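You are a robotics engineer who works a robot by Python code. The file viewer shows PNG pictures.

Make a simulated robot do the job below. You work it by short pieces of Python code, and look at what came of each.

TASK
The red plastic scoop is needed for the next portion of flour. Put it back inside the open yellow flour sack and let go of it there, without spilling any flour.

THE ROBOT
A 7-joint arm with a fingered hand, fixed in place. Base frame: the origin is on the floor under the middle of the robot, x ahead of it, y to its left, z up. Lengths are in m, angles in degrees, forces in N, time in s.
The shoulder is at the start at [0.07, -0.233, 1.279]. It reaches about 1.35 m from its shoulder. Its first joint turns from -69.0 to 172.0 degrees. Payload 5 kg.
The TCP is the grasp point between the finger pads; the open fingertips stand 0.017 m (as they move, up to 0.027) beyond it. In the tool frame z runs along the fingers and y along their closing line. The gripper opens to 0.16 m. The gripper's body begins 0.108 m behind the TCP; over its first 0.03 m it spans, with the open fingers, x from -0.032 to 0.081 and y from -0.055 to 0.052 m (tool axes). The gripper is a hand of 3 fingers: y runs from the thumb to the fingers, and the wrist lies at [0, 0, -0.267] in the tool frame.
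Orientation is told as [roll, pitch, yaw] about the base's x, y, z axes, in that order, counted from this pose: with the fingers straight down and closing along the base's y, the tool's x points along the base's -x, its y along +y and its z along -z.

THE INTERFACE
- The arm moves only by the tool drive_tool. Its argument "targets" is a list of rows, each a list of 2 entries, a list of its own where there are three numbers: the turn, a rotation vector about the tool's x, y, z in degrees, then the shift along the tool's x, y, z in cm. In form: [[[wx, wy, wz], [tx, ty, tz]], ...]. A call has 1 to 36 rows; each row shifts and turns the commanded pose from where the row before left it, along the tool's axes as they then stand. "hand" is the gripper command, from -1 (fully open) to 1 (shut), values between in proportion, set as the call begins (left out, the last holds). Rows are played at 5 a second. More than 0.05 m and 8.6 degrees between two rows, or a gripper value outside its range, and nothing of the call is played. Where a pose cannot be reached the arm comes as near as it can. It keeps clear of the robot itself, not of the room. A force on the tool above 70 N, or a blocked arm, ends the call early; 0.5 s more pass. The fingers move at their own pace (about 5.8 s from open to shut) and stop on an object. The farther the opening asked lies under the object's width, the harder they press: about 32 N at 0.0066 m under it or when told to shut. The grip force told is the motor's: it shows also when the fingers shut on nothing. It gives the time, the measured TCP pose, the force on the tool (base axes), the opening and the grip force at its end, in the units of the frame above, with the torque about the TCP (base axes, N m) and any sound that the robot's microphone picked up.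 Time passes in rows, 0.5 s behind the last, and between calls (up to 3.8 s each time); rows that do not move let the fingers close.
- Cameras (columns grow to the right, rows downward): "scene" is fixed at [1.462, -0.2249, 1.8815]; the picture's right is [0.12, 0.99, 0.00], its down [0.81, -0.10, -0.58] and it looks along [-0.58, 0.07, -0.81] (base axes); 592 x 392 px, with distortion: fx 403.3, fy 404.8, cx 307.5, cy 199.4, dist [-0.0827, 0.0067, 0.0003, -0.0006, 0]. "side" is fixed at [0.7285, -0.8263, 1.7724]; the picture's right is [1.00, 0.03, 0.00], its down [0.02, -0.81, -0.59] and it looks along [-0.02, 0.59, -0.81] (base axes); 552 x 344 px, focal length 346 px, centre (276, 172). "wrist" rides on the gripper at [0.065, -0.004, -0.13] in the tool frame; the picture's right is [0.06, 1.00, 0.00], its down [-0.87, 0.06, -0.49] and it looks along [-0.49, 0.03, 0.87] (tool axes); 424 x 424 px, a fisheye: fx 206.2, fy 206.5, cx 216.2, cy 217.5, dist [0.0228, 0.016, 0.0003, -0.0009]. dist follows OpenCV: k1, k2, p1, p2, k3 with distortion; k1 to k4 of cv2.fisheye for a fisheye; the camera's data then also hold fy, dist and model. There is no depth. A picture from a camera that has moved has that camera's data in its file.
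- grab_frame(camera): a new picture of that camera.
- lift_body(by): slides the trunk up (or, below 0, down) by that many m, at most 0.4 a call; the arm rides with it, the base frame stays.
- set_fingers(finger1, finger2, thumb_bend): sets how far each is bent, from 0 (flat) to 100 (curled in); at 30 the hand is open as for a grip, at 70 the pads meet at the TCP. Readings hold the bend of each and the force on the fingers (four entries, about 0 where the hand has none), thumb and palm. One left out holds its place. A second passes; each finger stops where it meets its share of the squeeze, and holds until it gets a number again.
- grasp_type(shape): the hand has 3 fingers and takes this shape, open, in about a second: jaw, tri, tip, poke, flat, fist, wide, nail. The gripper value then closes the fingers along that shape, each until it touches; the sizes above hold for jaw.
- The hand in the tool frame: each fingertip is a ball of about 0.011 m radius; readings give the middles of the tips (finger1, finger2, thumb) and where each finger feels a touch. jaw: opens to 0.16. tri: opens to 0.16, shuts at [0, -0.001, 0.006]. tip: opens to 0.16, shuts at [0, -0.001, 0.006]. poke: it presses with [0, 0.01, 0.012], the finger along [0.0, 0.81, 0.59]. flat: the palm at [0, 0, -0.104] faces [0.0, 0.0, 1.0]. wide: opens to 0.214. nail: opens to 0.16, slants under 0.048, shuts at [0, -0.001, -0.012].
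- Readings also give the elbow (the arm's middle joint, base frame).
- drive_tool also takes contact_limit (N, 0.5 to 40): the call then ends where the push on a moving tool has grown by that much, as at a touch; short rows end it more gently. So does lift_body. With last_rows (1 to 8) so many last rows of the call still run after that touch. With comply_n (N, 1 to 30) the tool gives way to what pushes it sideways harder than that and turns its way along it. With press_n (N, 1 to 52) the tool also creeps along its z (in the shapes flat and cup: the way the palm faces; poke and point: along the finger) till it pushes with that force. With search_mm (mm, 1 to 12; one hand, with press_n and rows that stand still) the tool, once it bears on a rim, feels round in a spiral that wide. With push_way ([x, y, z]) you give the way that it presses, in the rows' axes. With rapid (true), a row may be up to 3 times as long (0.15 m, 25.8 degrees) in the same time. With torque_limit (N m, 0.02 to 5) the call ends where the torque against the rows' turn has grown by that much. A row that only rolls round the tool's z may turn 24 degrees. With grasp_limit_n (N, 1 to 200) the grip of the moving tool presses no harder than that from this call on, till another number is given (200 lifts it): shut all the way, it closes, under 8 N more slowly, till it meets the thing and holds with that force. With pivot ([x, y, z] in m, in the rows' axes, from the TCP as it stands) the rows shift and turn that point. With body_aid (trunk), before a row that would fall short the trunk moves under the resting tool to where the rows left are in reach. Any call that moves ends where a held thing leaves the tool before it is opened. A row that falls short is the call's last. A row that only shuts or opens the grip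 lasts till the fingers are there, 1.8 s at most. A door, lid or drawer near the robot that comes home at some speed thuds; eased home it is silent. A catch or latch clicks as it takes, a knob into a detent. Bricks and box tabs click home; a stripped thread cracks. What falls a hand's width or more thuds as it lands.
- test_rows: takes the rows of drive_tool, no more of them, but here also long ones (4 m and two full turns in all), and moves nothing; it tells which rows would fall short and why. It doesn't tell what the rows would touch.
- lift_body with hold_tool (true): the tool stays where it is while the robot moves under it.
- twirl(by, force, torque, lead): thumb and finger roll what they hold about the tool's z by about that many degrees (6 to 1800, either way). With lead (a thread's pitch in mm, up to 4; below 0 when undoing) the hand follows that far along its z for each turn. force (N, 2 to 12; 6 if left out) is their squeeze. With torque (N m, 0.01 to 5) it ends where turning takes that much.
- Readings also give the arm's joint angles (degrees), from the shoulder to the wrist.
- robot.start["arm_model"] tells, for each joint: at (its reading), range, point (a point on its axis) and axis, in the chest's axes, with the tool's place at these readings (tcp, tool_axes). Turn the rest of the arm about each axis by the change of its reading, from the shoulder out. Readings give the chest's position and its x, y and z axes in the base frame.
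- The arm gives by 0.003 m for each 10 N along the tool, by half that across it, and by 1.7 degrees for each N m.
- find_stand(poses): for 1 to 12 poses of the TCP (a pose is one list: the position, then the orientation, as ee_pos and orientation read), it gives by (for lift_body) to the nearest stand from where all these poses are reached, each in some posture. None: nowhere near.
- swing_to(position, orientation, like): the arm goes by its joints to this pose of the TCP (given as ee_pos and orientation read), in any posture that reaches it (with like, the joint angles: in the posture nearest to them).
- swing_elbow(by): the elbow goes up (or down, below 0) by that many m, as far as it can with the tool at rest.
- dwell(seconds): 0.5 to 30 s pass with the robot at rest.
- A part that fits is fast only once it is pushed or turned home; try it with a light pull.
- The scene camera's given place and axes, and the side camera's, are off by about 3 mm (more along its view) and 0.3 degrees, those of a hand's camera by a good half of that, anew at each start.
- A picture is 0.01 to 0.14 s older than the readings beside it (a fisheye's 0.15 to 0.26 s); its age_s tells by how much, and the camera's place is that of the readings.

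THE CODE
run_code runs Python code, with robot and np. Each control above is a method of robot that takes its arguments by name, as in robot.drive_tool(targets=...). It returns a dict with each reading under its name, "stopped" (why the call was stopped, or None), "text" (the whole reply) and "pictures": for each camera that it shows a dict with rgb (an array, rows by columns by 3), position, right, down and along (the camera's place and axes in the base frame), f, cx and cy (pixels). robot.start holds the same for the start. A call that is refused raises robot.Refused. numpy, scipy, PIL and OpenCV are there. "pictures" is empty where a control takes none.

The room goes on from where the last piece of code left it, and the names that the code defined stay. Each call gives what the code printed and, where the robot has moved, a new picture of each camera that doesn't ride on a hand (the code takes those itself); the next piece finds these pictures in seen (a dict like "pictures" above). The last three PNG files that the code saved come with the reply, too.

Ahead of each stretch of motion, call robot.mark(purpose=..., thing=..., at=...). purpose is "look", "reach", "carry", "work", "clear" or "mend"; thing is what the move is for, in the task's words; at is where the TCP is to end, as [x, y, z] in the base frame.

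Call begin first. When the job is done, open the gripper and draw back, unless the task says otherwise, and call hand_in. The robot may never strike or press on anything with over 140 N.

Request:
begin()

```text
The code runs in /workdir/runs/start0.
time: 0.0
ee_pos: [0.4849, -0.4968, 1.2383]
orientation: [0.1, 0.2, 0.0]
wrist_force: [0.0, 0.7, 0.5]
wrist_torque: [-0.03, -0.01, 0.01]
grip_width: 0.1596
gripper_force: 0.0
shape: jaw
bend: [30.0, 30.0, 30.0]
finger forces: [0.1, 0.1, 0.0, 0.0, 0.0, 0.1]
fingertips: [[0.0149, 0.0904, 0.0073], [-0.0155, 0.09, 0.0075], [0.0001, -0.0916, 0.0051]]
joint angles: [5.5, 133.6, 6.4, 127.0, -68.9, 40.6, 45.2]
elbow: [0.0674, -0.6384, 1.6724]
trunk travel left (down, up): [-0.669, 0.271]
chest position: [0.0024, -0.0068, 1.2775]
chest axes: [[1.0, 0.0004, -0.0019], [-0.0004, 1.0, 0.0051], [0.0019, -0.0051, 1.0]]
at 0 s; pictures: scene, side
```

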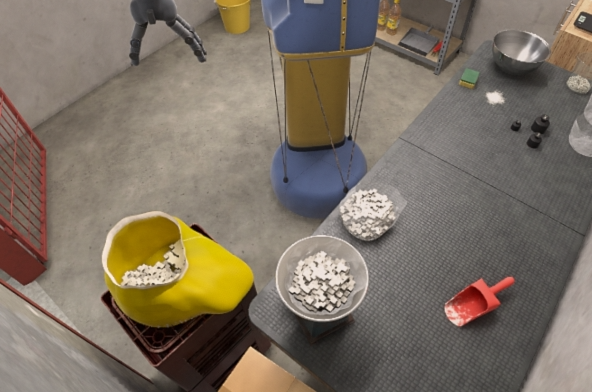

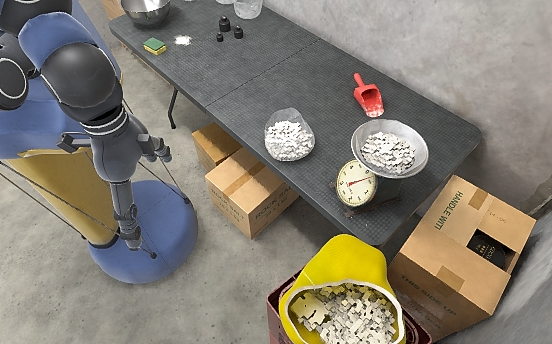

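```python
import cv2, os
from PIL import Image
print(robot.start.keys())
print(robot.start['arm_model'])
P=robot.start['pictures']
for k,v in P.items():
    print(k,{a:b for a,b in v.items() if a!='rgb'})
def crop(pic,box,s,name):
    im=Image.fromarray(np.asarray(pic['rgb']).astype(np.uint8)).crop(box)
    im=im.resize((im.width*s,im.height*s),Image.BICUBIC)
    im.save(name)
crop(P['scene'],(430,260,530,340),10,'a.png')
crop(P['side'],(330,55,410,135),10,'b.png')
w=robot.grab_frame(camera='wrist')
print(w.keys())
Image.fromarray(w['pictures']['wrist']['rgb']).resize((848,848)).save('c.png')
print({a:b for a,b in w['pictures']['wrist'].items() if a!='rgb'})
```

```text
dict_keys(['stopped', 'text', 'time', 'ee_pos', 'orientation', 'wrist_force', 'wrist_torque', 'grip_width', 'gripper_force', 'shape', 'bend', 'finger forces', 'fingertips', 'joint angles', 'elbow', 'trunk travel left (down, up)', 'chest position', 'chest axes', 'pictures', 'arm_model'])
{'at': [5.46, 133.65, 6.35, 127.03, -68.91, 40.61, 45.25], 'range': [[-66.0, 170.0], [-23.0, 147.0], [-147.0, 147.0], [2.0, 144.0], [-84.0, 84.0], [-115.0, 115.0], [-172.0, 172.0]], 'point': [[0.0676, -0.1388, 0.0014], [0.0676, -0.2267, 0.0018], [0.0563, -0.348, 0.1182], [0.067, -0.6282, 0.3963], [0.4367, -0.438, 0.3041], [0.4805, -0.4818, 0.2331], [0.4806, -0.4823, 0.1781]], 'axis': [[0.0, -1.0, 0.0051], [-0.9953, -0.0005, -0.097], [-0.067, -0.7201, 0.6906], [-0.1799, 0.6896, 0.7015], [0.5376, -0.5284, 0.6572], [0.7039, 0.7103, -0.0047], [0.0026, -0.0092, -1.0]], 'slides': [False, False, False, False, False, False, False], 'tcp': [0.4811, -0.4843, -0.0336], 'tool_axes': [[-1.0, -0.0003, -0.0026], [-0.0002, 1.0, -0.0092], [0.0026, -0.0092, -1.0]]}
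scene {'position': array([ 1.462 , -0.2249,  1.8815]), 'right': array([0.1221, 0.9925, 0.    ]), 'down': array([ 0.8061, -0.0992, -0.5834]), 'along': array([-0.579 ,  0.0712, -0.8122]), 'f': 403.3, 'cx': 307.5, 'cy': 199.4, 'fy': 404.8, 'dist': array([-0.0827,  0.0067,  0.0003, -0.0006,  0.    ]), 'model': 'radial', 'age_s': 0.047}
wrist {'position': array([ 0.4216, -0.4998,  1.3674]), 'right': array([-6.34e-02,  9.98e-01,  2.00e-04]), 'down': array([0.8699, 0.0552, 0.4902]), 'along': array([ 0.4892,  0.0312, -0.8716]), 'f': 206.2, 'cx': 216.2, 'cy': 217.5, 'fy': 206.5, 'dist': array([ 0.0228,  0.016 ,  0.0003, -0.0009]), 'model': 'fisheye', 'age_s': 0.184}
side {'position': array([ 0.7285, -0.8263,  1.7724]), 'right': array([0.9996, 0.0297, 0.    ]), 'down': array([ 0.0241, -0.8095, -0.5866]), 'along': array([-0.0174,  0.5863, -0.8099]), 'f': 345.9, 'cx': 276.0, 'cy': 172.0, 'age_s': 0.082}
dict_keys(['stopped', 'text', 'taken', 'pictures'])
{'position': array([ 0.4216, -0.4998,  1.3674]), 'right': array([-6.34e-02,  9.98e-01,  2.00e-04]), 'down': array([0.8699, 0.0552, 0.4902]), 'along': array([ 0.4892,  0.0312, -0.8716]), 'f': 206.2, 'cx': 216.2, 'cy': 217.5, 'fy': 206.5, 'dist': array([ 0.0228,  0.016 ,  0.0003, -0.0009]), 'model': 'fisheye', 'age_s': 0.184}
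at 0 s; pictures: a.png, b.png, c.png
```

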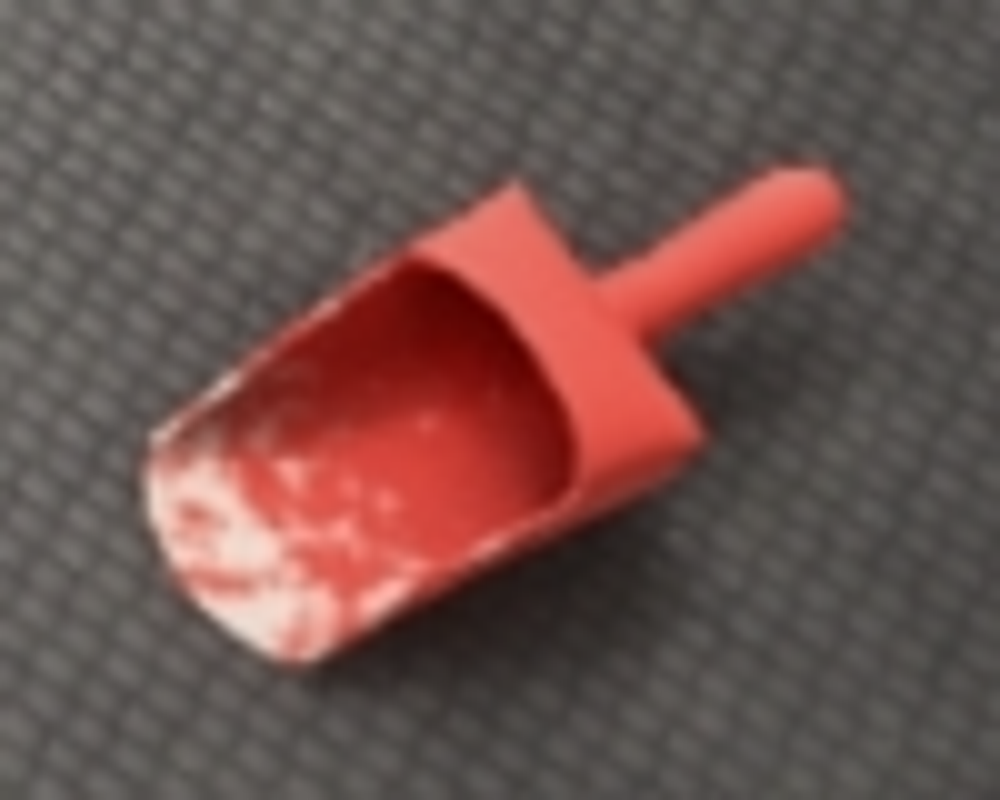

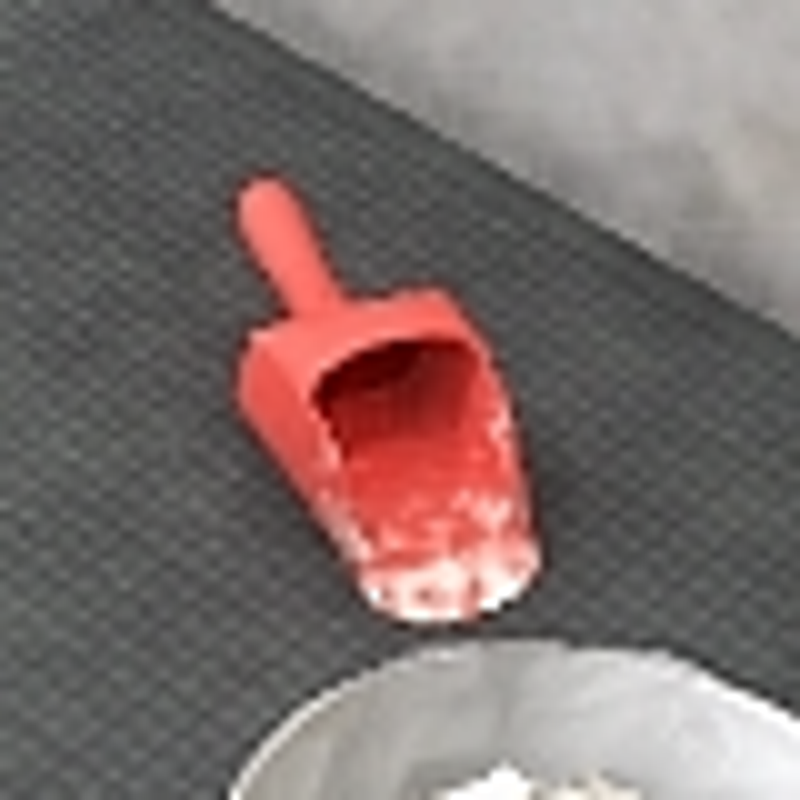

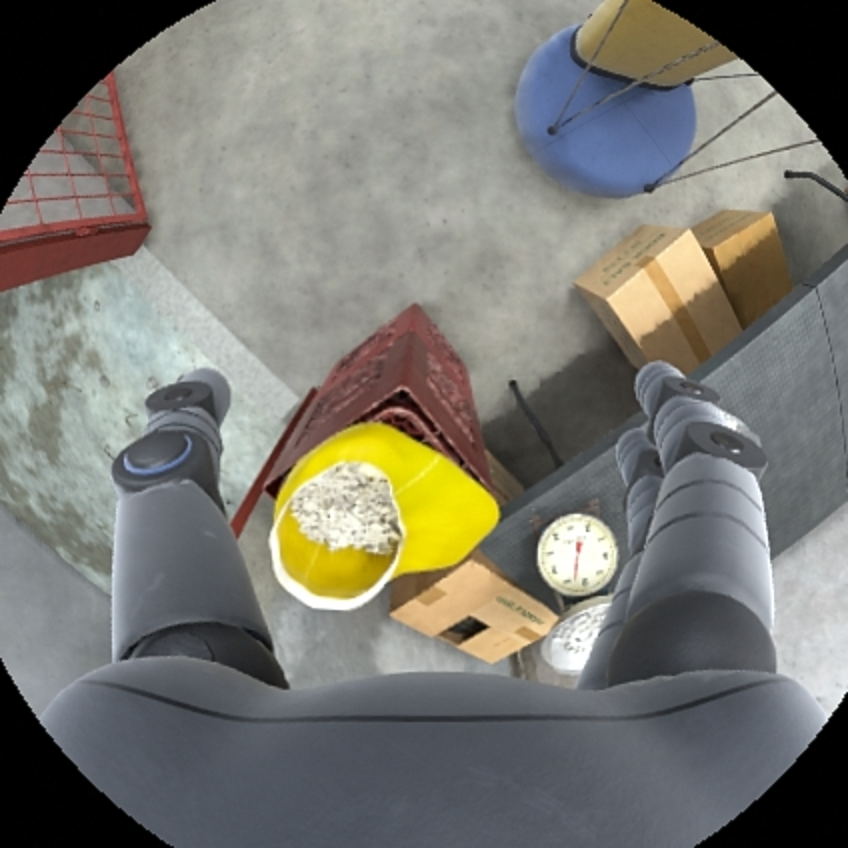

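```python
W0=w['pictures']['wrist']
def ray(pic,u,v):
    K=np.array([[pic['f'],0,pic['cx']],[0,pic.get('fy',pic['f']),pic['cy']],[0,0,1.]])
    p=np.array([[[u,v]]],float)
    if pic.get('model')=='fisheye':
        q=cv2.fisheye.undistortPoints(p,K,np.array(pic['dist'],float))[0,0]
    elif 'dist' in pic:
        q=cv2.undistortPoints(p,K,np.array(pic['dist'],float))[0,0]
    else:
        q=np.array([(u-pic['cx'])/pic['f'],(v-pic['cy'])/pic['f']])
    d=q[0]*np.array(pic['right'])+q[1]*np.array(pic['down'])+np.array(pic['along'])
    return np.array(pic['position'],float),d/np.linalg.norm(d)
def proj(pic,X):
    X=np.atleast_2d(np.array(X,float))
    K=np.array([[pic['f'],0,pic['cx']],[0,pic.get('fy',pic['f']),pic['cy']],[0,0,1.]])
    R=np.array([pic['right'],pic['down'],pic['along']])
    C=(X-pic['position'])@R.T
    if pic.get('model')=='fisheye':
        return cv2.fisheye.projectPoints(C[None],np.zeros(3),np.zeros(3),K,np.array(pic['dist'],float))[0][0]
    return cv2.projectPoints(C,np.zeros(3),np.zeros(3),K,np.array(pic.get('dist',np.zeros(5)),float))[0][:,0]
def tri(*obs):
    A=np.zeros((3,3));b=np.zeros(3);rs=[]
    for pic,u,v in obs:
        o,d=ray(pic,u,v);M=np.eye(3)-np.outer(d,d);A+=M;b+=M@o;rs.append((o,M))
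    X=np.linalg.solve(A,b)
    return X.round(4),[round(float(np.linalg.norm(M@(X-o))),4) for o,M in rs]
def onz(pic,u,v,z):
    o,d=ray(pic,u,v);return o+d*(z-o[2])/d[2]
S=P['scene'];D=P['side']
def sc(x,y): return (S,430+x/10-.5,260+y/10-.5)
def sd(x,y): return (D,330+x/10-.5,55+y/10-.5)
print('handle end',tri(sc(832,180),sd(260,185)))
print('handle root',tri(sc(620,310),sd(318,312)))
print('back corner L',tri(sc(517,180),sd(250,335)))
print('back corner R',tri(sc(705,432),sd(440,290)))
print('hood mid',tri(sc(530,350),sd(395,343)))
print('tip',tri(sc(195,590),sd(460,620)))
crop(S,(90,195,270,345),5,'a.png')
crop(D,(260,224,440,344),5,'b.png')
crop(W0,(120,190,270,320),6,'c.png')
```

```text
handle end (array([1.0436, 0.4466, 0.7845]), [0.0028, 0.0028])
handle root (array([1.0661, 0.377 , 0.7685]), [0.0002, 0.0002])
back corner L (array([1.0294, 0.3507, 0.7813]), [0.0036, 0.0036])
back corner R (array([1.1138, 0.3765, 0.7853]), [0.0026, 0.0026])
hood mid (array([1.086 , 0.3286, 0.7961]), [0.0025, 0.0025])
tip (array([1.1182, 0.2388, 0.7225]), [0.0019, 0.0019])
at 0 s; pictures: a.png, b.png, c.png
```

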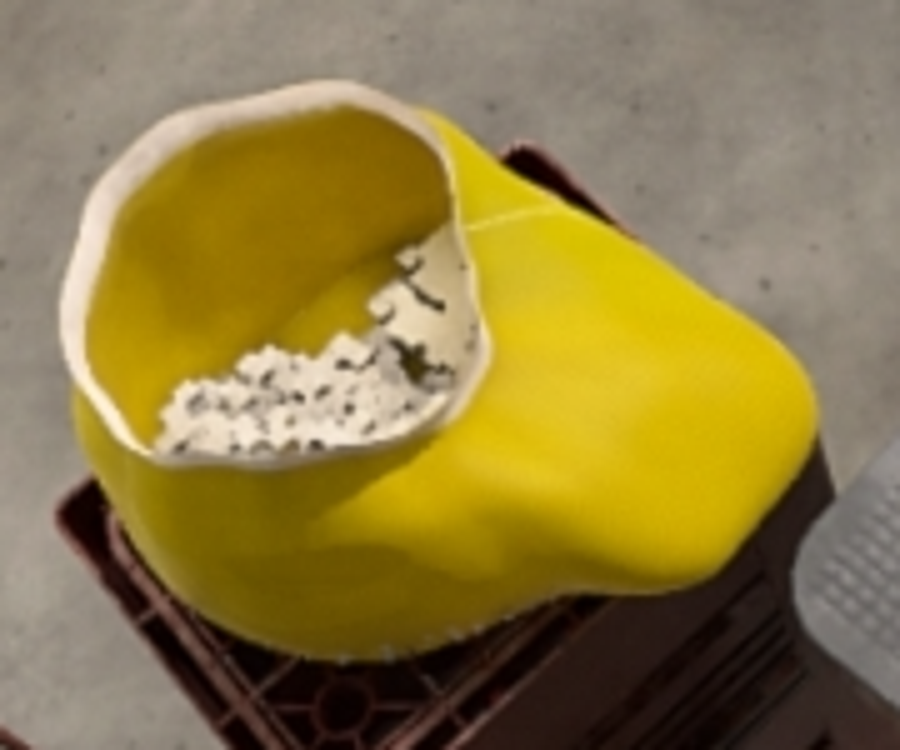

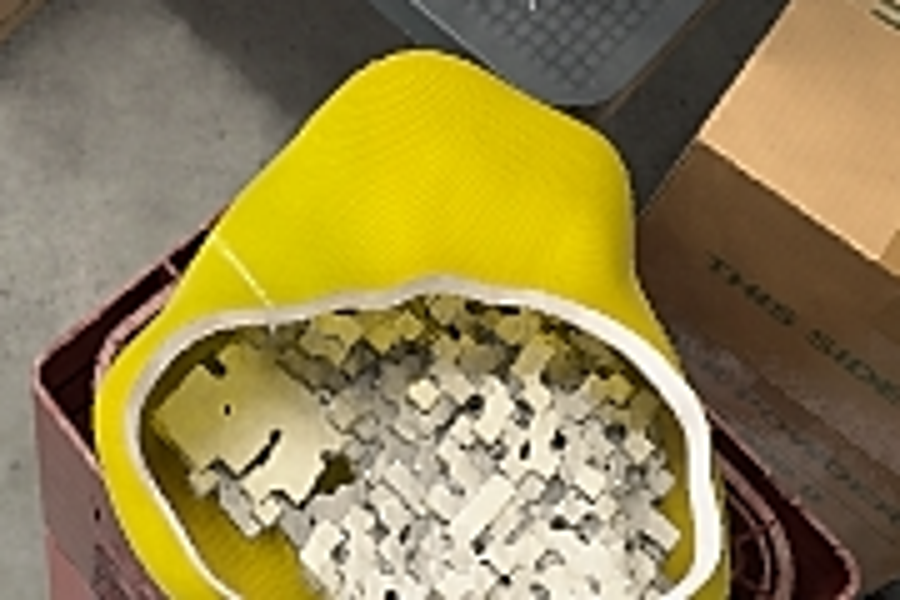

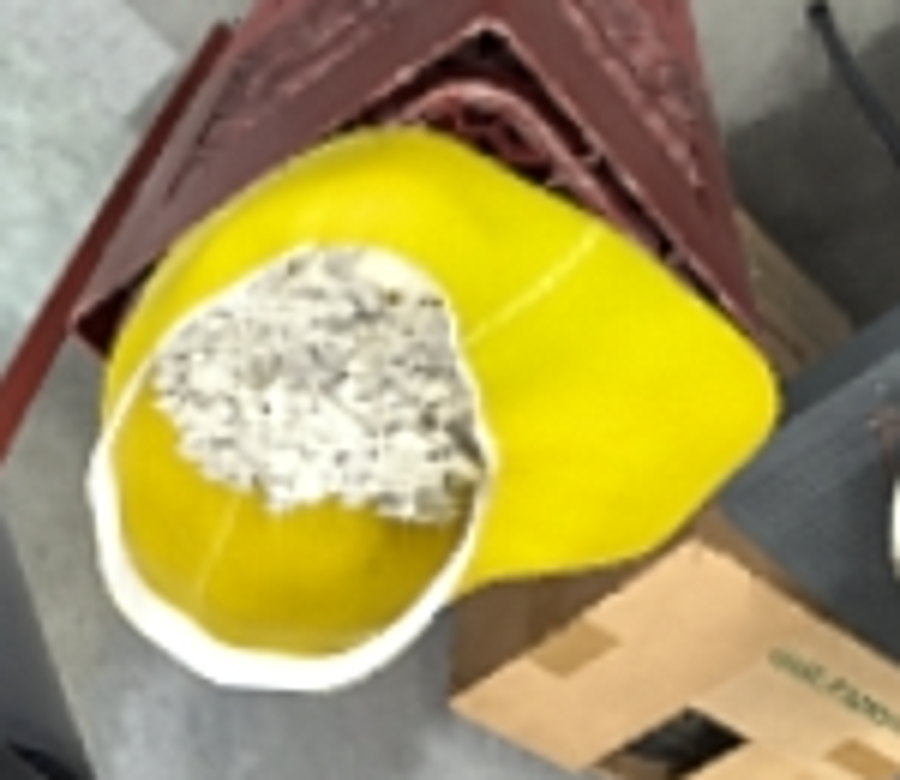

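```python
def s2(x,y): return (S,90+x/5-.5,195+y/5-.5)
def d2(x,y): return (D,260+x/5-.5,224+y/5-.5)
def w2(x,y): return (W0,120+x/6-.5,190+y/6-.5)
print('seam rim',tri(s2(460,230),d2(273,312),w2(463,343)))
print('seam low',tri(s2(565,208),d2(215,235),w2(598,232)))
print('kink',tri(s2(487,350),d2(440,283),w2(492,460)))
print('crate corner',tri(s2(522,145),d2(35,365),w2(487,20)))
rs=[(330,90),(385,105),(425,130),(450,170),(457,220),(472,280),(487,340),(478,380),(450,415),(400,442),(340,455),(270,463),(200,462),(150,455),(115,425),(85,380),(72,330),(80,270),(95,210),(130,165),(180,130),(250,108)]
rd=[(230,595),(190,550),(160,490),(133,430),(140,380),(180,338),(230,318),(275,315),(330,303),(390,298),(440,283),(500,288),(570,303),(630,340),(680,390),(702,450),(710,520),(700,580)]
rw=[(310,245),(370,250),(420,275),(450,310),(462,345),(478,410),(492,460),(485,510),(460,570),(420,625),(370,660),(310,673),(230,668),(170,630),(120,570),(100,480),(115,420),(150,355),(200,305),(260,270)]
from scipy.optimize import least_squares
th=np.linspace(0,2*np.pi,720,endpoint=False)
def curve(p):
    r=p[2]+sum(p[3+2*k]*np.cos((k+2)*th)+p[4+2*k]*np.sin((k+2)*th) for k in range(4))
    z=p[11]+sum(p[12+2*k]*np.cos((k+1)*th)+p[13+2*k]*np.sin((k+1)*th) for k in range(3))
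    return np.c_[p[0]+r*np.cos(th),p[1]+r*np.sin(th),z]
obs=[(S,np.array([s2(*a)[1:] for a in rs])),(D,np.array([d2(*a)[1:] for a in rd])),(W0,np.array([w2(*a)[1:] for a in rw]))]
def res(p):
    C=curve(p);o=[]
    for pic,pts in obs:
        q=proj(pic,C);o+=list(np.linalg.norm(pts[:,None]-q[None],axis=2).min(1))
    return np.r_[o,p[3:11]*30,p[14:]*30]
p0=np.zeros(18);p0[:3]=[.9,-.62,.12];p0[11]=.85
f=least_squares(res,p0,x_scale=.01)
RIM=curve(f.x);print(f.x.round(3),np.abs(f.fun).max());print(RIM[::30].round(3))
```

```text
seam rim (array([ 0.8236, -0.5296,  0.8441]), [0.0052, 0.0029, 0.0071])
seam low (array([ 0.7889, -0.4693,  0.7939]), [0.0043, 0.0059, 0.0056])
kink (array([ 0.9093, -0.5111,  0.8451]), [0.0071, 0.0032, 0.0082])
crate corner (array([ 0.6904, -0.5266,  0.7248]), [0.0066, 0.0023, 0.0084])
[ 0.881 -0.61   0.113  0.017  0.002 -0.003  0.002 -0.    -0.005 -0.001
  0.001  0.9    0.019 -0.05   0.011 -0.005  0.005  0.003] 3.378566130691345
[[ 1.007 -0.61   0.935]
 [ 1.002 -0.577  0.918]
 [ 0.987 -0.548  0.895]
 [ 0.964 -0.526  0.871]
 [ 0.936 -0.513  0.851]
 [ 0.907 -0.51   0.839]
 [ 0.881 -0.515  0.836]
 [ 0.857 -0.522  0.841]
 [ 0.833 -0.527  0.85 ]
 [ 0.803 -0.532  0.861]
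 [ 0.772 -0.547  0.871]
 [ 0.75  -0.575  0.879]
 [ 0.747 -0.61   0.887]
 [ 0.76  -0.642  0.897]
 [ 0.78  -0.668  0.908]
 [ 0.802 -0.689  0.92 ]
 [ 0.826 -0.704  0.93 ]
 [ 0.854 -0.709  0.937]
 [ 0.881 -0.706  0.942]
 [ 0.905 -0.702  0.945]
 [ 0.932 -0.698  0.946]
 [ 0.96  -0.69   0.948]
 [ 0.986 -0.671  0.949]
 [ 1.003 -0.642  0.945]]
at 0 s; pictures: none, as the robot has not moved
```

```python
from scipy.spatial.transform import Rotation as Rot
R0=np.diag([-1.,1,-1])
def R_of(o): return Rot.from_euler('xyz',o,degrees=True).as_matrix()@R0
def o_of(R): return Rot.from_matrix(R@R0.T).as_euler('xyz',degrees=True)
# ortho views at several heights
def ortho(pic,x0,x1,y0,y1,z,res=0.001):
    xs=np.arange(x0,x1,res);ys=np.arange(y1,y0,-res)
    X,Y=np.meshgrid(xs,ys);q=proj(pic,np.c_[X.ravel(),Y.ravel(),np.full(X.size,z)]).astype(np.float32)
    return cv2.remap(np.asarray(pic['rgb']),q[:,0].reshape(X.shape),q[:,1].reshape(X.shape),cv2.INTER_CUBIC)
print('flour spot on table',tri((S,495,97.5),(D,182.5,40)))
print('scale bowl centre',tri((S,322,278),(D,390,148)))
print('bag',tri((S,368,212),(D,289,139)))
Image.fromarray(S['rgb']).resize((1776,1176),Image.BICUBIC).save('a.png')
Image.fromarray(D['rgb']).resize((1656,1032),Image.BICUBIC).save('b.png')
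rows=[]
for z in (0.76,0.78,0.80,0.82):
    rows.append(np.hstack([ortho(p,.7,1.06,-.76,-.44,z) for p in (S,D,W0)]))
Image.fromarray(np.vstack(rows)).save('c.png')
G=np.array([1.056,0.407,0.775])
h=np.array([-0.33,0.944,0])
for yaw in (-70.7,109.3):
  for lean in (0,10,20,30,40,50):
    R=Rot.from_rotvec(-h*np.radians(lean)).as_matrix()@R_of([0,0,yaw])
    r=robot.find_stand(poses=[list(G)+list(o_of(R))])
    print(yaw,lean,R[:,2].round(2),r['text'])
```

```text
flour spot on table (array([0.1944, 0.7661, 0.7254]), [0.0046, 0.0046])
scale bowl centre (array([ 1.052 , -0.1405,  0.9672]), [0.003, 0.003])
bag (array([0.7496, 0.0624, 0.7701]), [0.0047, 0.0047])
-70.7 0 [ 0.  0. -1.] by: None
-70.7 10 [ 0.16  0.06 -0.98] by: None
-70.7 20 [ 0.32  0.11 -0.94] by: None
-70.7 30 [ 0.47  0.16 -0.87] by: None
-70.7 40 [ 0.61  0.21 -0.77] by: -0.2
-70.7 50 [ 0.72  0.25 -0.64] by: -0.2
109.3 0 [ 0.  0. -1.] by: None
109.3 10 [ 0.16  0.06 -0.98] by: None
109.3 20 [ 0.32  0.11 -0.94] by: None
109.3 30 [ 0.47  0.16 -0.87] by: None
109.3 40 [ 0.61  0.21 -0.77] by: -0.2
109.3 50 [ 0.72  0.25 -0.64] by: -0.2
at 0 s; pictures: scene, side, a.png, b.png, c.png
```

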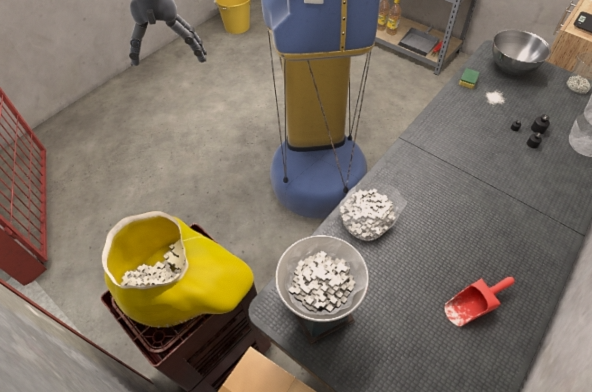

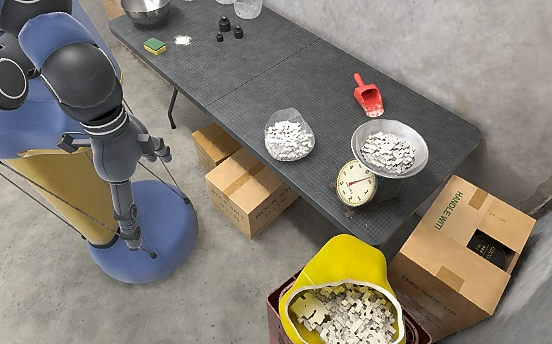

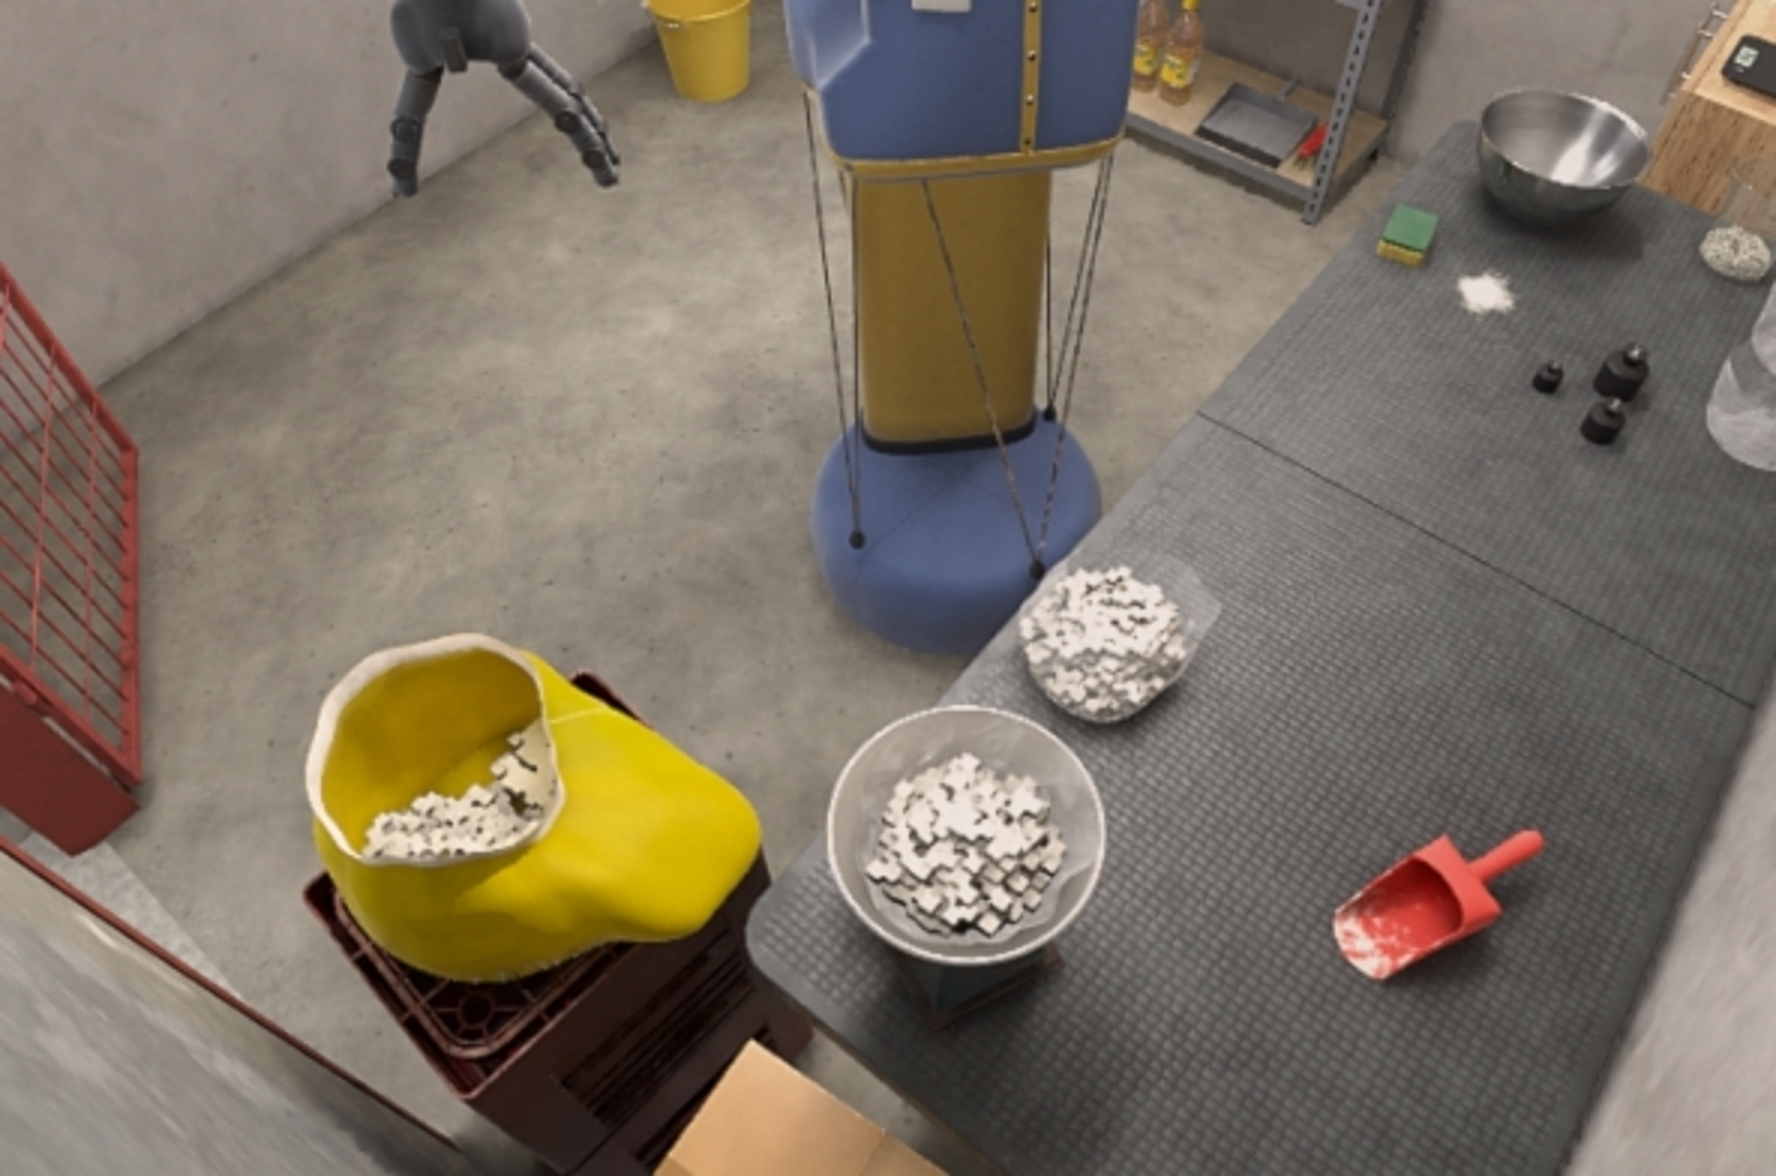

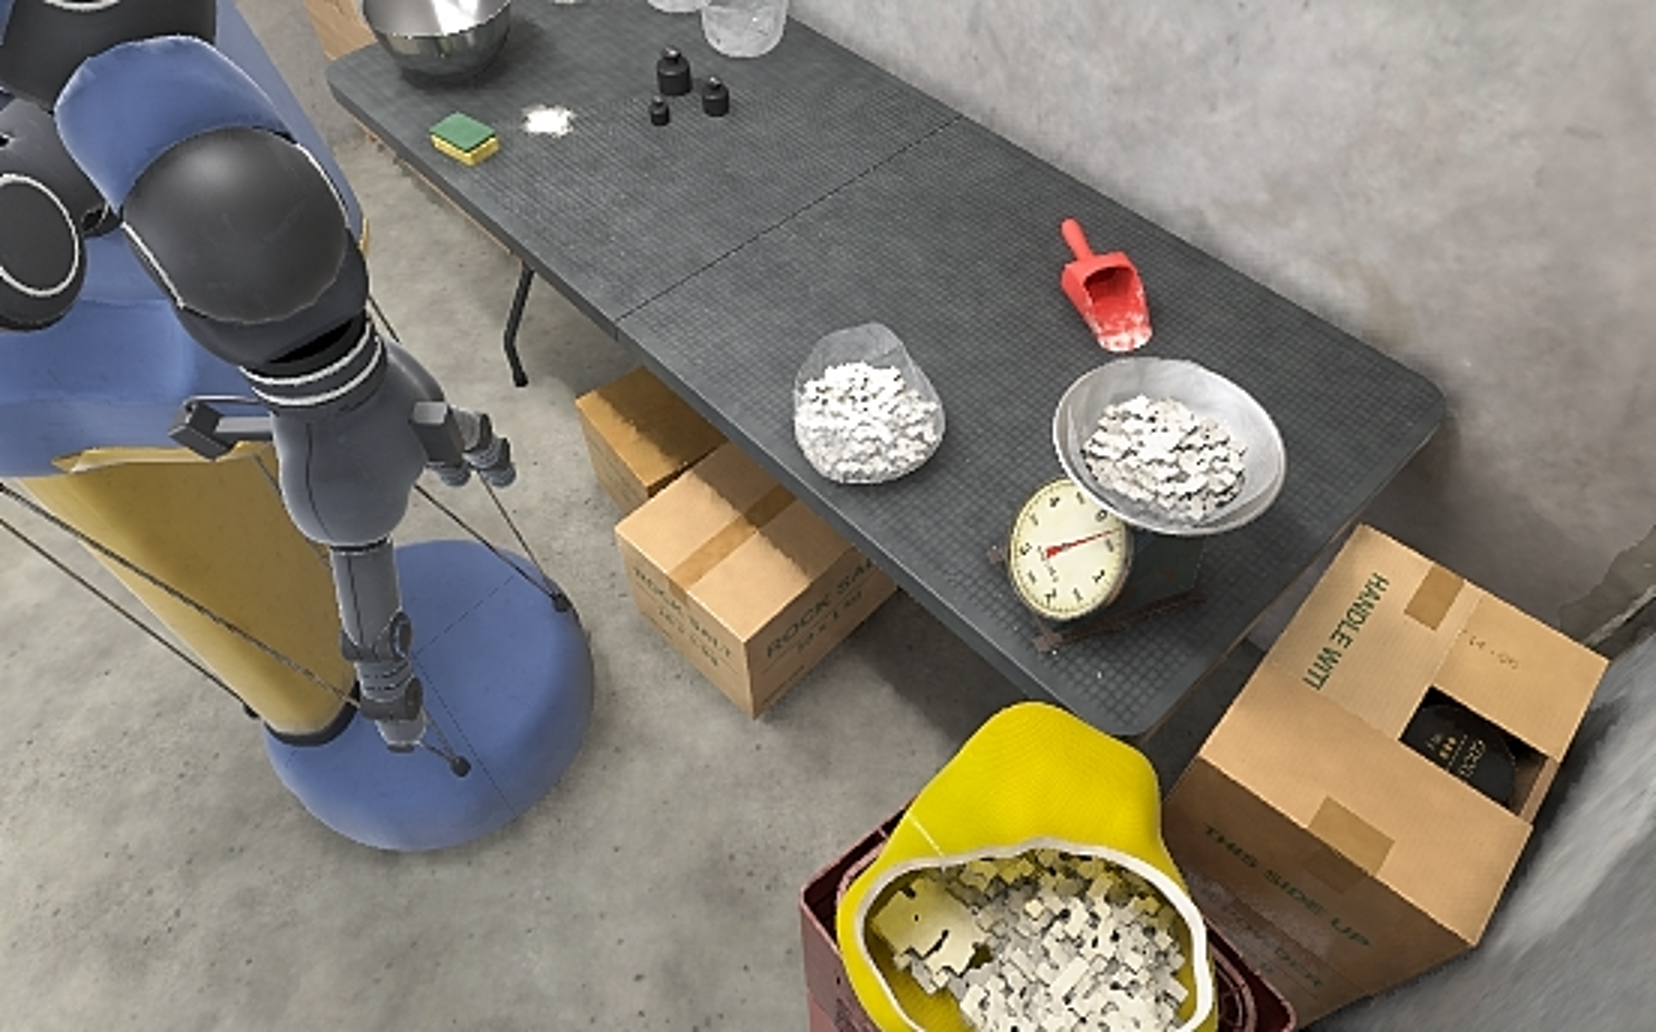

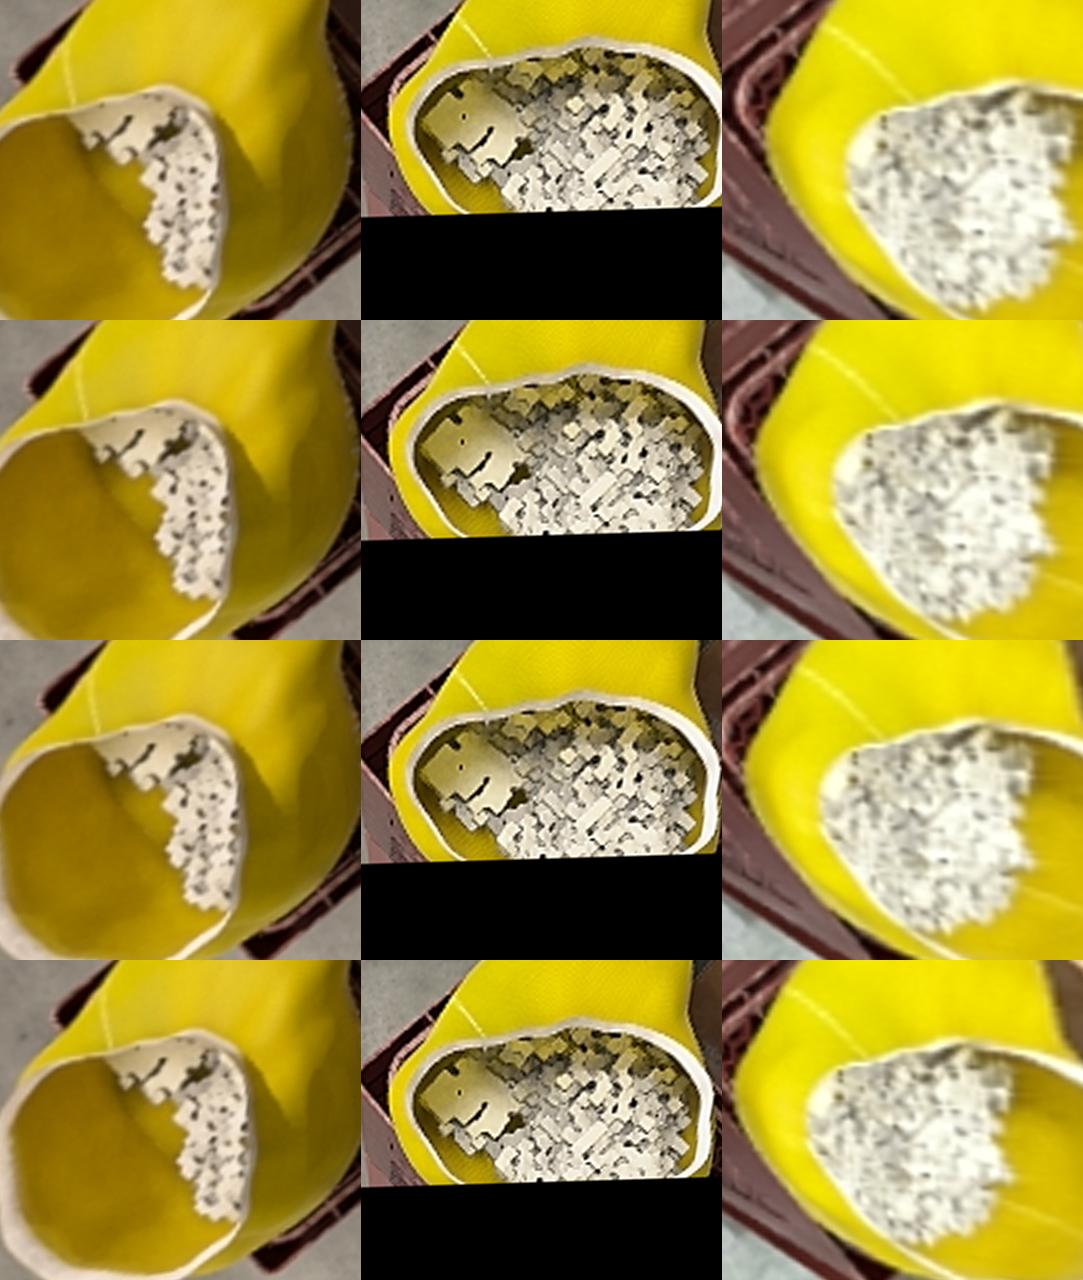

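```python
AM=robot.start['arm_model']
q0=np.array(AM['at']);PT=np.array(AM['point']);AX=np.array(AM['axis']);RG=np.array(AM['range'])
CH=np.array(robot.start['chest position']);CA=np.array(robot.start['chest axes']).T
def fk(q,dz=0):
    R=np.eye(3);t=np.zeros(3);pts=[]
    for i in range(7):
        pts.append(R@PT[i]+t)
        Ri=Rot.from_rotvec(AX[i]/np.linalg.norm(AX[i])*np.radians(q[i]-q0[i])).as_matrix()
        t=t+R@(PT[i]-Ri@PT[i]);R=R@Ri
    p=R@np.array(AM['tcp'])+t;Rt=R@np.array(AM['tool_axes']).T
    c=CH+[0,0,dz]
    return CA@p+c,CA@Rt,np.array(pts)@CA.T+c
def ik(p,R,qi,dz=0,wq=1e-4):
    def r(q):
        a,b,_=fk(q,dz)
        return np.r_[a-p,0.3*Rot.from_matrix(b@R.T).as_rotvec(),wq*np.radians(q-qi)*10]
    f=least_squares(r,np.clip(qi,RG[:,0]+.1,RG[:,1]-.1),bounds=(RG[:,0],RG[:,1]))
    return f.x,np.linalg.norm(f.fun[:6])
print(fk(q0)[0])
def Rg(yaw,lean,pitch=0):
    R=Rot.from_rotvec(-h*np.radians(lean)).as_matrix()@R_of([0,0,yaw])
    s=1 if yaw>0 else -1
    return R@Rot.from_rotvec([0,-s*np.radians(pitch),0]).as_matrix()
for lean in (30,34,37,40,43):
  for pitch in (0,10,20):
    R=Rg(109.3,lean,pitch)
    r=robot.find_stand(poses=[list(G)+list(o_of(R))])
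    q,e=ik(G,R,np.array([80,60,0,30,0,40,0.]),-0.25)
    print(lean,pitch,R[:,2].round(2),r['text'],q.round(0),round(e,4),fk(q,-.25)[2][3].round(2))
# red masks
def redmask(pic):
    a=np.asarray(pic['rgb']).astype(float);return a[...,0]-(a[...,1]+a[...,2])/2
rows=[]
for z in (0.765,0.775,0.785):
    rows.append(np.hstack([ortho(p,.98,1.2,.2,.48,z,0.0007) for p in (S,D)]))
Image.fromarray(np.hstack(rows)).save('c.png')
for n,a,b in [('seam near',(1199,412),(617,321)),('sponge',(1409,228),(463,131))]:
    print(n,tri((S,a[0]/3-.5,a[1]/3-.5),(D,b[0]/3-.5,b[1]/3-.5)))
```

```text
[ 0.48362988 -0.4907362   1.24051598]
30 0 [ 0.47  0.16 -0.87] by: None [ 81. -23. -43.  27. -57. -56. -97.] 0.0145 [0.57 0.01 0.97]
30 10 [ 0.41  0.33 -0.85] by: None [ 101.  -23. -123.   30.  -46.   24.  -41.] 0.0002 [0.57 0.02 1.1 ]
30 20 [ 0.33  0.48 -0.81] by: None [  96.  -18. -103.   29.  -51.   18.  -58.] 0.0 [ 0.59 -0.03  1.07]
34 0 [ 0.53  0.18 -0.83] by: None [ 81. -23. -47.  27. -55. -54. -95.] 0.0004 [0.57 0.01 0.98]
34 10 [ 0.46  0.35 -0.82] by: -0.2 [ 94. -18. -93.  31. -57.  -3. -62.] 0.0 [ 0.59 -0.02  1.06]
34 20 [ 0.38  0.5  -0.78] by: -0.2 [ 93. -14. -94.  36. -51.   6. -62.] 0.0 [ 0.61 -0.06  1.05]
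37 0 [ 0.57  0.2  -0.8 ] by: -0.2 [ 93. -22. -91.  30. -59. -16. -61.] 0.0 [0.58 0.01 1.06]
37 10 [ 0.5   0.36 -0.79] by: -0.2 [ 93. -15. -92.  38. -54.  -8. -60.] 0.0 [ 0.6  -0.05  1.05]
37 20 [ 0.42  0.51 -0.75] by: -0.2 [ 92. -11. -92.  41. -48.   1. -62.] 0.0 [ 0.61 -0.09  1.05]
40 0 [ 0.61  0.21 -0.77] by: -0.2 [ 93. -19. -92.  37. -57. -19. -58.] 0.0 [ 0.59 -0.02  1.05]
40 10 [ 0.54  0.37 -0.75] by: -0.2 [ 92. -13. -92.  43. -51. -11. -60.] 0.0 [ 0.61 -0.07  1.05]
40 20 [ 0.46  0.52 -0.72] by: -0.2 [ 91.  -9. -91.  46. -46.  -3. -62.] 0.0 [ 0.62 -0.11  1.04]
43 0 [ 0.64  0.23 -0.73] by: -0.2 [ 92. -16. -93.  42. -55. -22. -57.] 0.0 [ 0.6  -0.04  1.05]
43 10 [ 0.58  0.39 -0.72] by: -0.2 [ 91. -11. -92.  48. -49. -15. -59.] 0.0 [ 0.61 -0.09  1.04]
43 20 [ 0.49  0.53 -0.69] by: -0.2 [ 90.  -7. -91.  50. -43.  -6. -63.] 0.0 [ 0.62 -0.13  1.03]
seam near (array([0.3876, 0.2723, 0.7306]), [0.0041, 0.0041])
sponge (array([0.0774, 0.6774, 0.7622]), [0.0032, 0.0032])
at 0 s; pictures: scene, side, c.png
```

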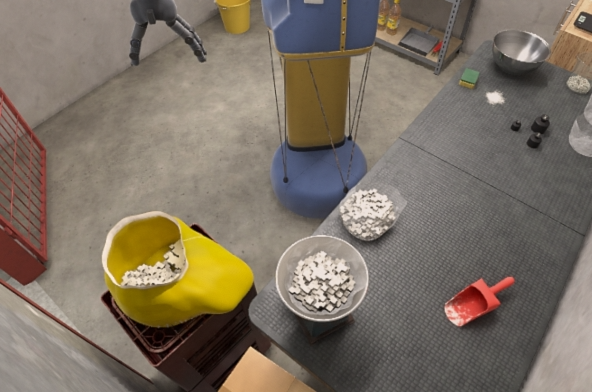

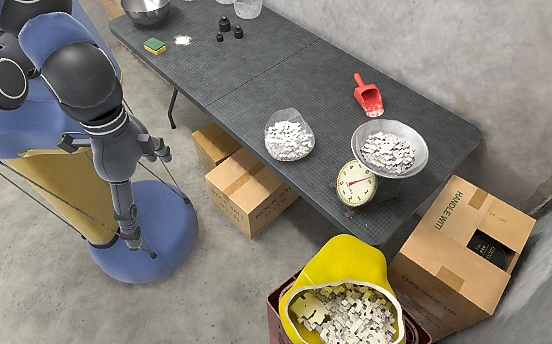

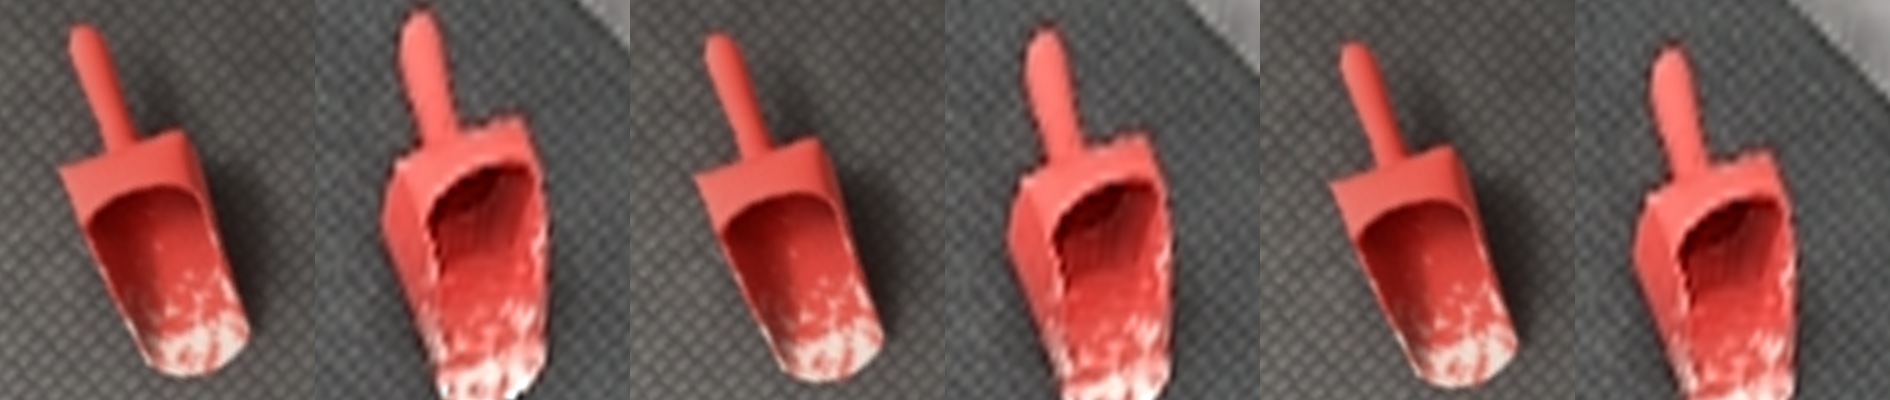

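```python
from scipy.spatial.transform import Slerp
from scipy.interpolate import CubicSpline, PchipInterpolator
h=np.array([-0.30,0.954,0]);YAW=107.5
G=np.array([1.053,0.411,0.775])
RGR=Rg(YAW,36,10)
def rows_of(ps,Rs):
    out=[]
    for i in range(1,len(ps)):
        out.append([[float(a) for a in Rot.from_matrix(Rs[i-1].T@Rs[i]).as_rotvec(degrees=True)],[float(a) for a in 100*Rs[i-1].T@(ps[i]-ps[i-1])]])
    return out
def ease(n,a=.2):
    t=(np.arange(n)+.5)/n;v=np.minimum(1,np.minimum(t/a,(1-t)/a));s=np.r_[0,np.cumsum(v)];return s/s[-1]
def path(wp,Ra,Rb,n,r0=0,r1=1,a=.2):
    wp=np.array(wp,float);d=np.r_[0,np.cumsum(np.linalg.norm(np.diff(wp,axis=0),axis=1))];d/=d[-1]
    s=ease(n,a);ps=CubicSpline(d,wp,bc_type='natural')(s)
    Rs=Slerp([0,1],Rot.from_matrix([Ra,Rb]))(np.clip((s-r0)/(r1-r0),0,1)).as_matrix()
    return ps,Rs
def mx(rows): return max(np.linalg.norm(r[0]) for r in rows),max(np.linalg.norm(r[1]) for r in rows)
p_s=np.array(robot.start['ee_pos']);R_s=R_of(robot.start['orientation'])
PRE=G-0.10*RGR[:,2];print(PRE,o_of(RGR))
ps,Rs=path([p_s,[0.72,-0.12,1.24],[0.91,0.25,1.17],PRE+[0,0,.2]],R_s,RGR,30,0,.9)
rows=rows_of(ps,Rs);print(mx(rows))
print(robot.test_rows(targets=rows+[[[0,0,0],[0,0,5]]]*2+[[[0,0,0],[0,0,1]]])['text'])
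# poses in the sack
for dyaw in (-70,-90,-108):
    Rp=Rot.from_euler('z',dyaw,degrees=True).as_matrix()@RGR
    p=np.array([0.94,-0.585,0.84])
    q,e=ik(p,Rp,np.array([60,60,-40,80,-50,0,0.]),-.2);print(dyaw,Rp[:,2].round(2),q.round(),e,fk(q,-.2)[2][3].round(2))
```

```text
[1.00299692 0.3770726  0.85467825] [-36.41750503  -8.05025896 113.40876861]
(np.float64(5.320326271390221), np.float64(4.573356747572048))
would fall short: row 14, 15, 16, 17, 18, 19, 20, 21, 22, 23, 24, 25, 26, 27, 28, 29, 31, 32 (row 14: joint 2, 5 at its end (1 is at the shoulder); short by 0.008 m and 1.0 degrees; another posture of the arm reaches the last pose; with body_aid the robot looks for a place from which the rows are in reach)
fingertips at the last pose, as now bent (base frame): [[0.999, 0.382, 0.908], [0.987, 0.409, 0.912], [1.132, 0.439, 1.019]]
-70 [ 0.49 -0.35 -0.8 ] [ 85.  57. -74.  87. -84. -37. -17.] 8.126369806333318e-06 [ 0.41 -0.68  1.06]
-90 [ 0.34 -0.5  -0.8 ] [ 106.   48. -108.   82.  -84.  -26.   12.] 1.327974477686148e-05 [ 0.46 -0.63  1.17]
-108 [ 0.17 -0.58 -0.8 ] [ 113.   37. -127.   74.  -84.  -12.   31.] 1.2332256697587021e-05 [ 0.51 -0.55  1.24]
at 0 s; pictures: scene, side
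```

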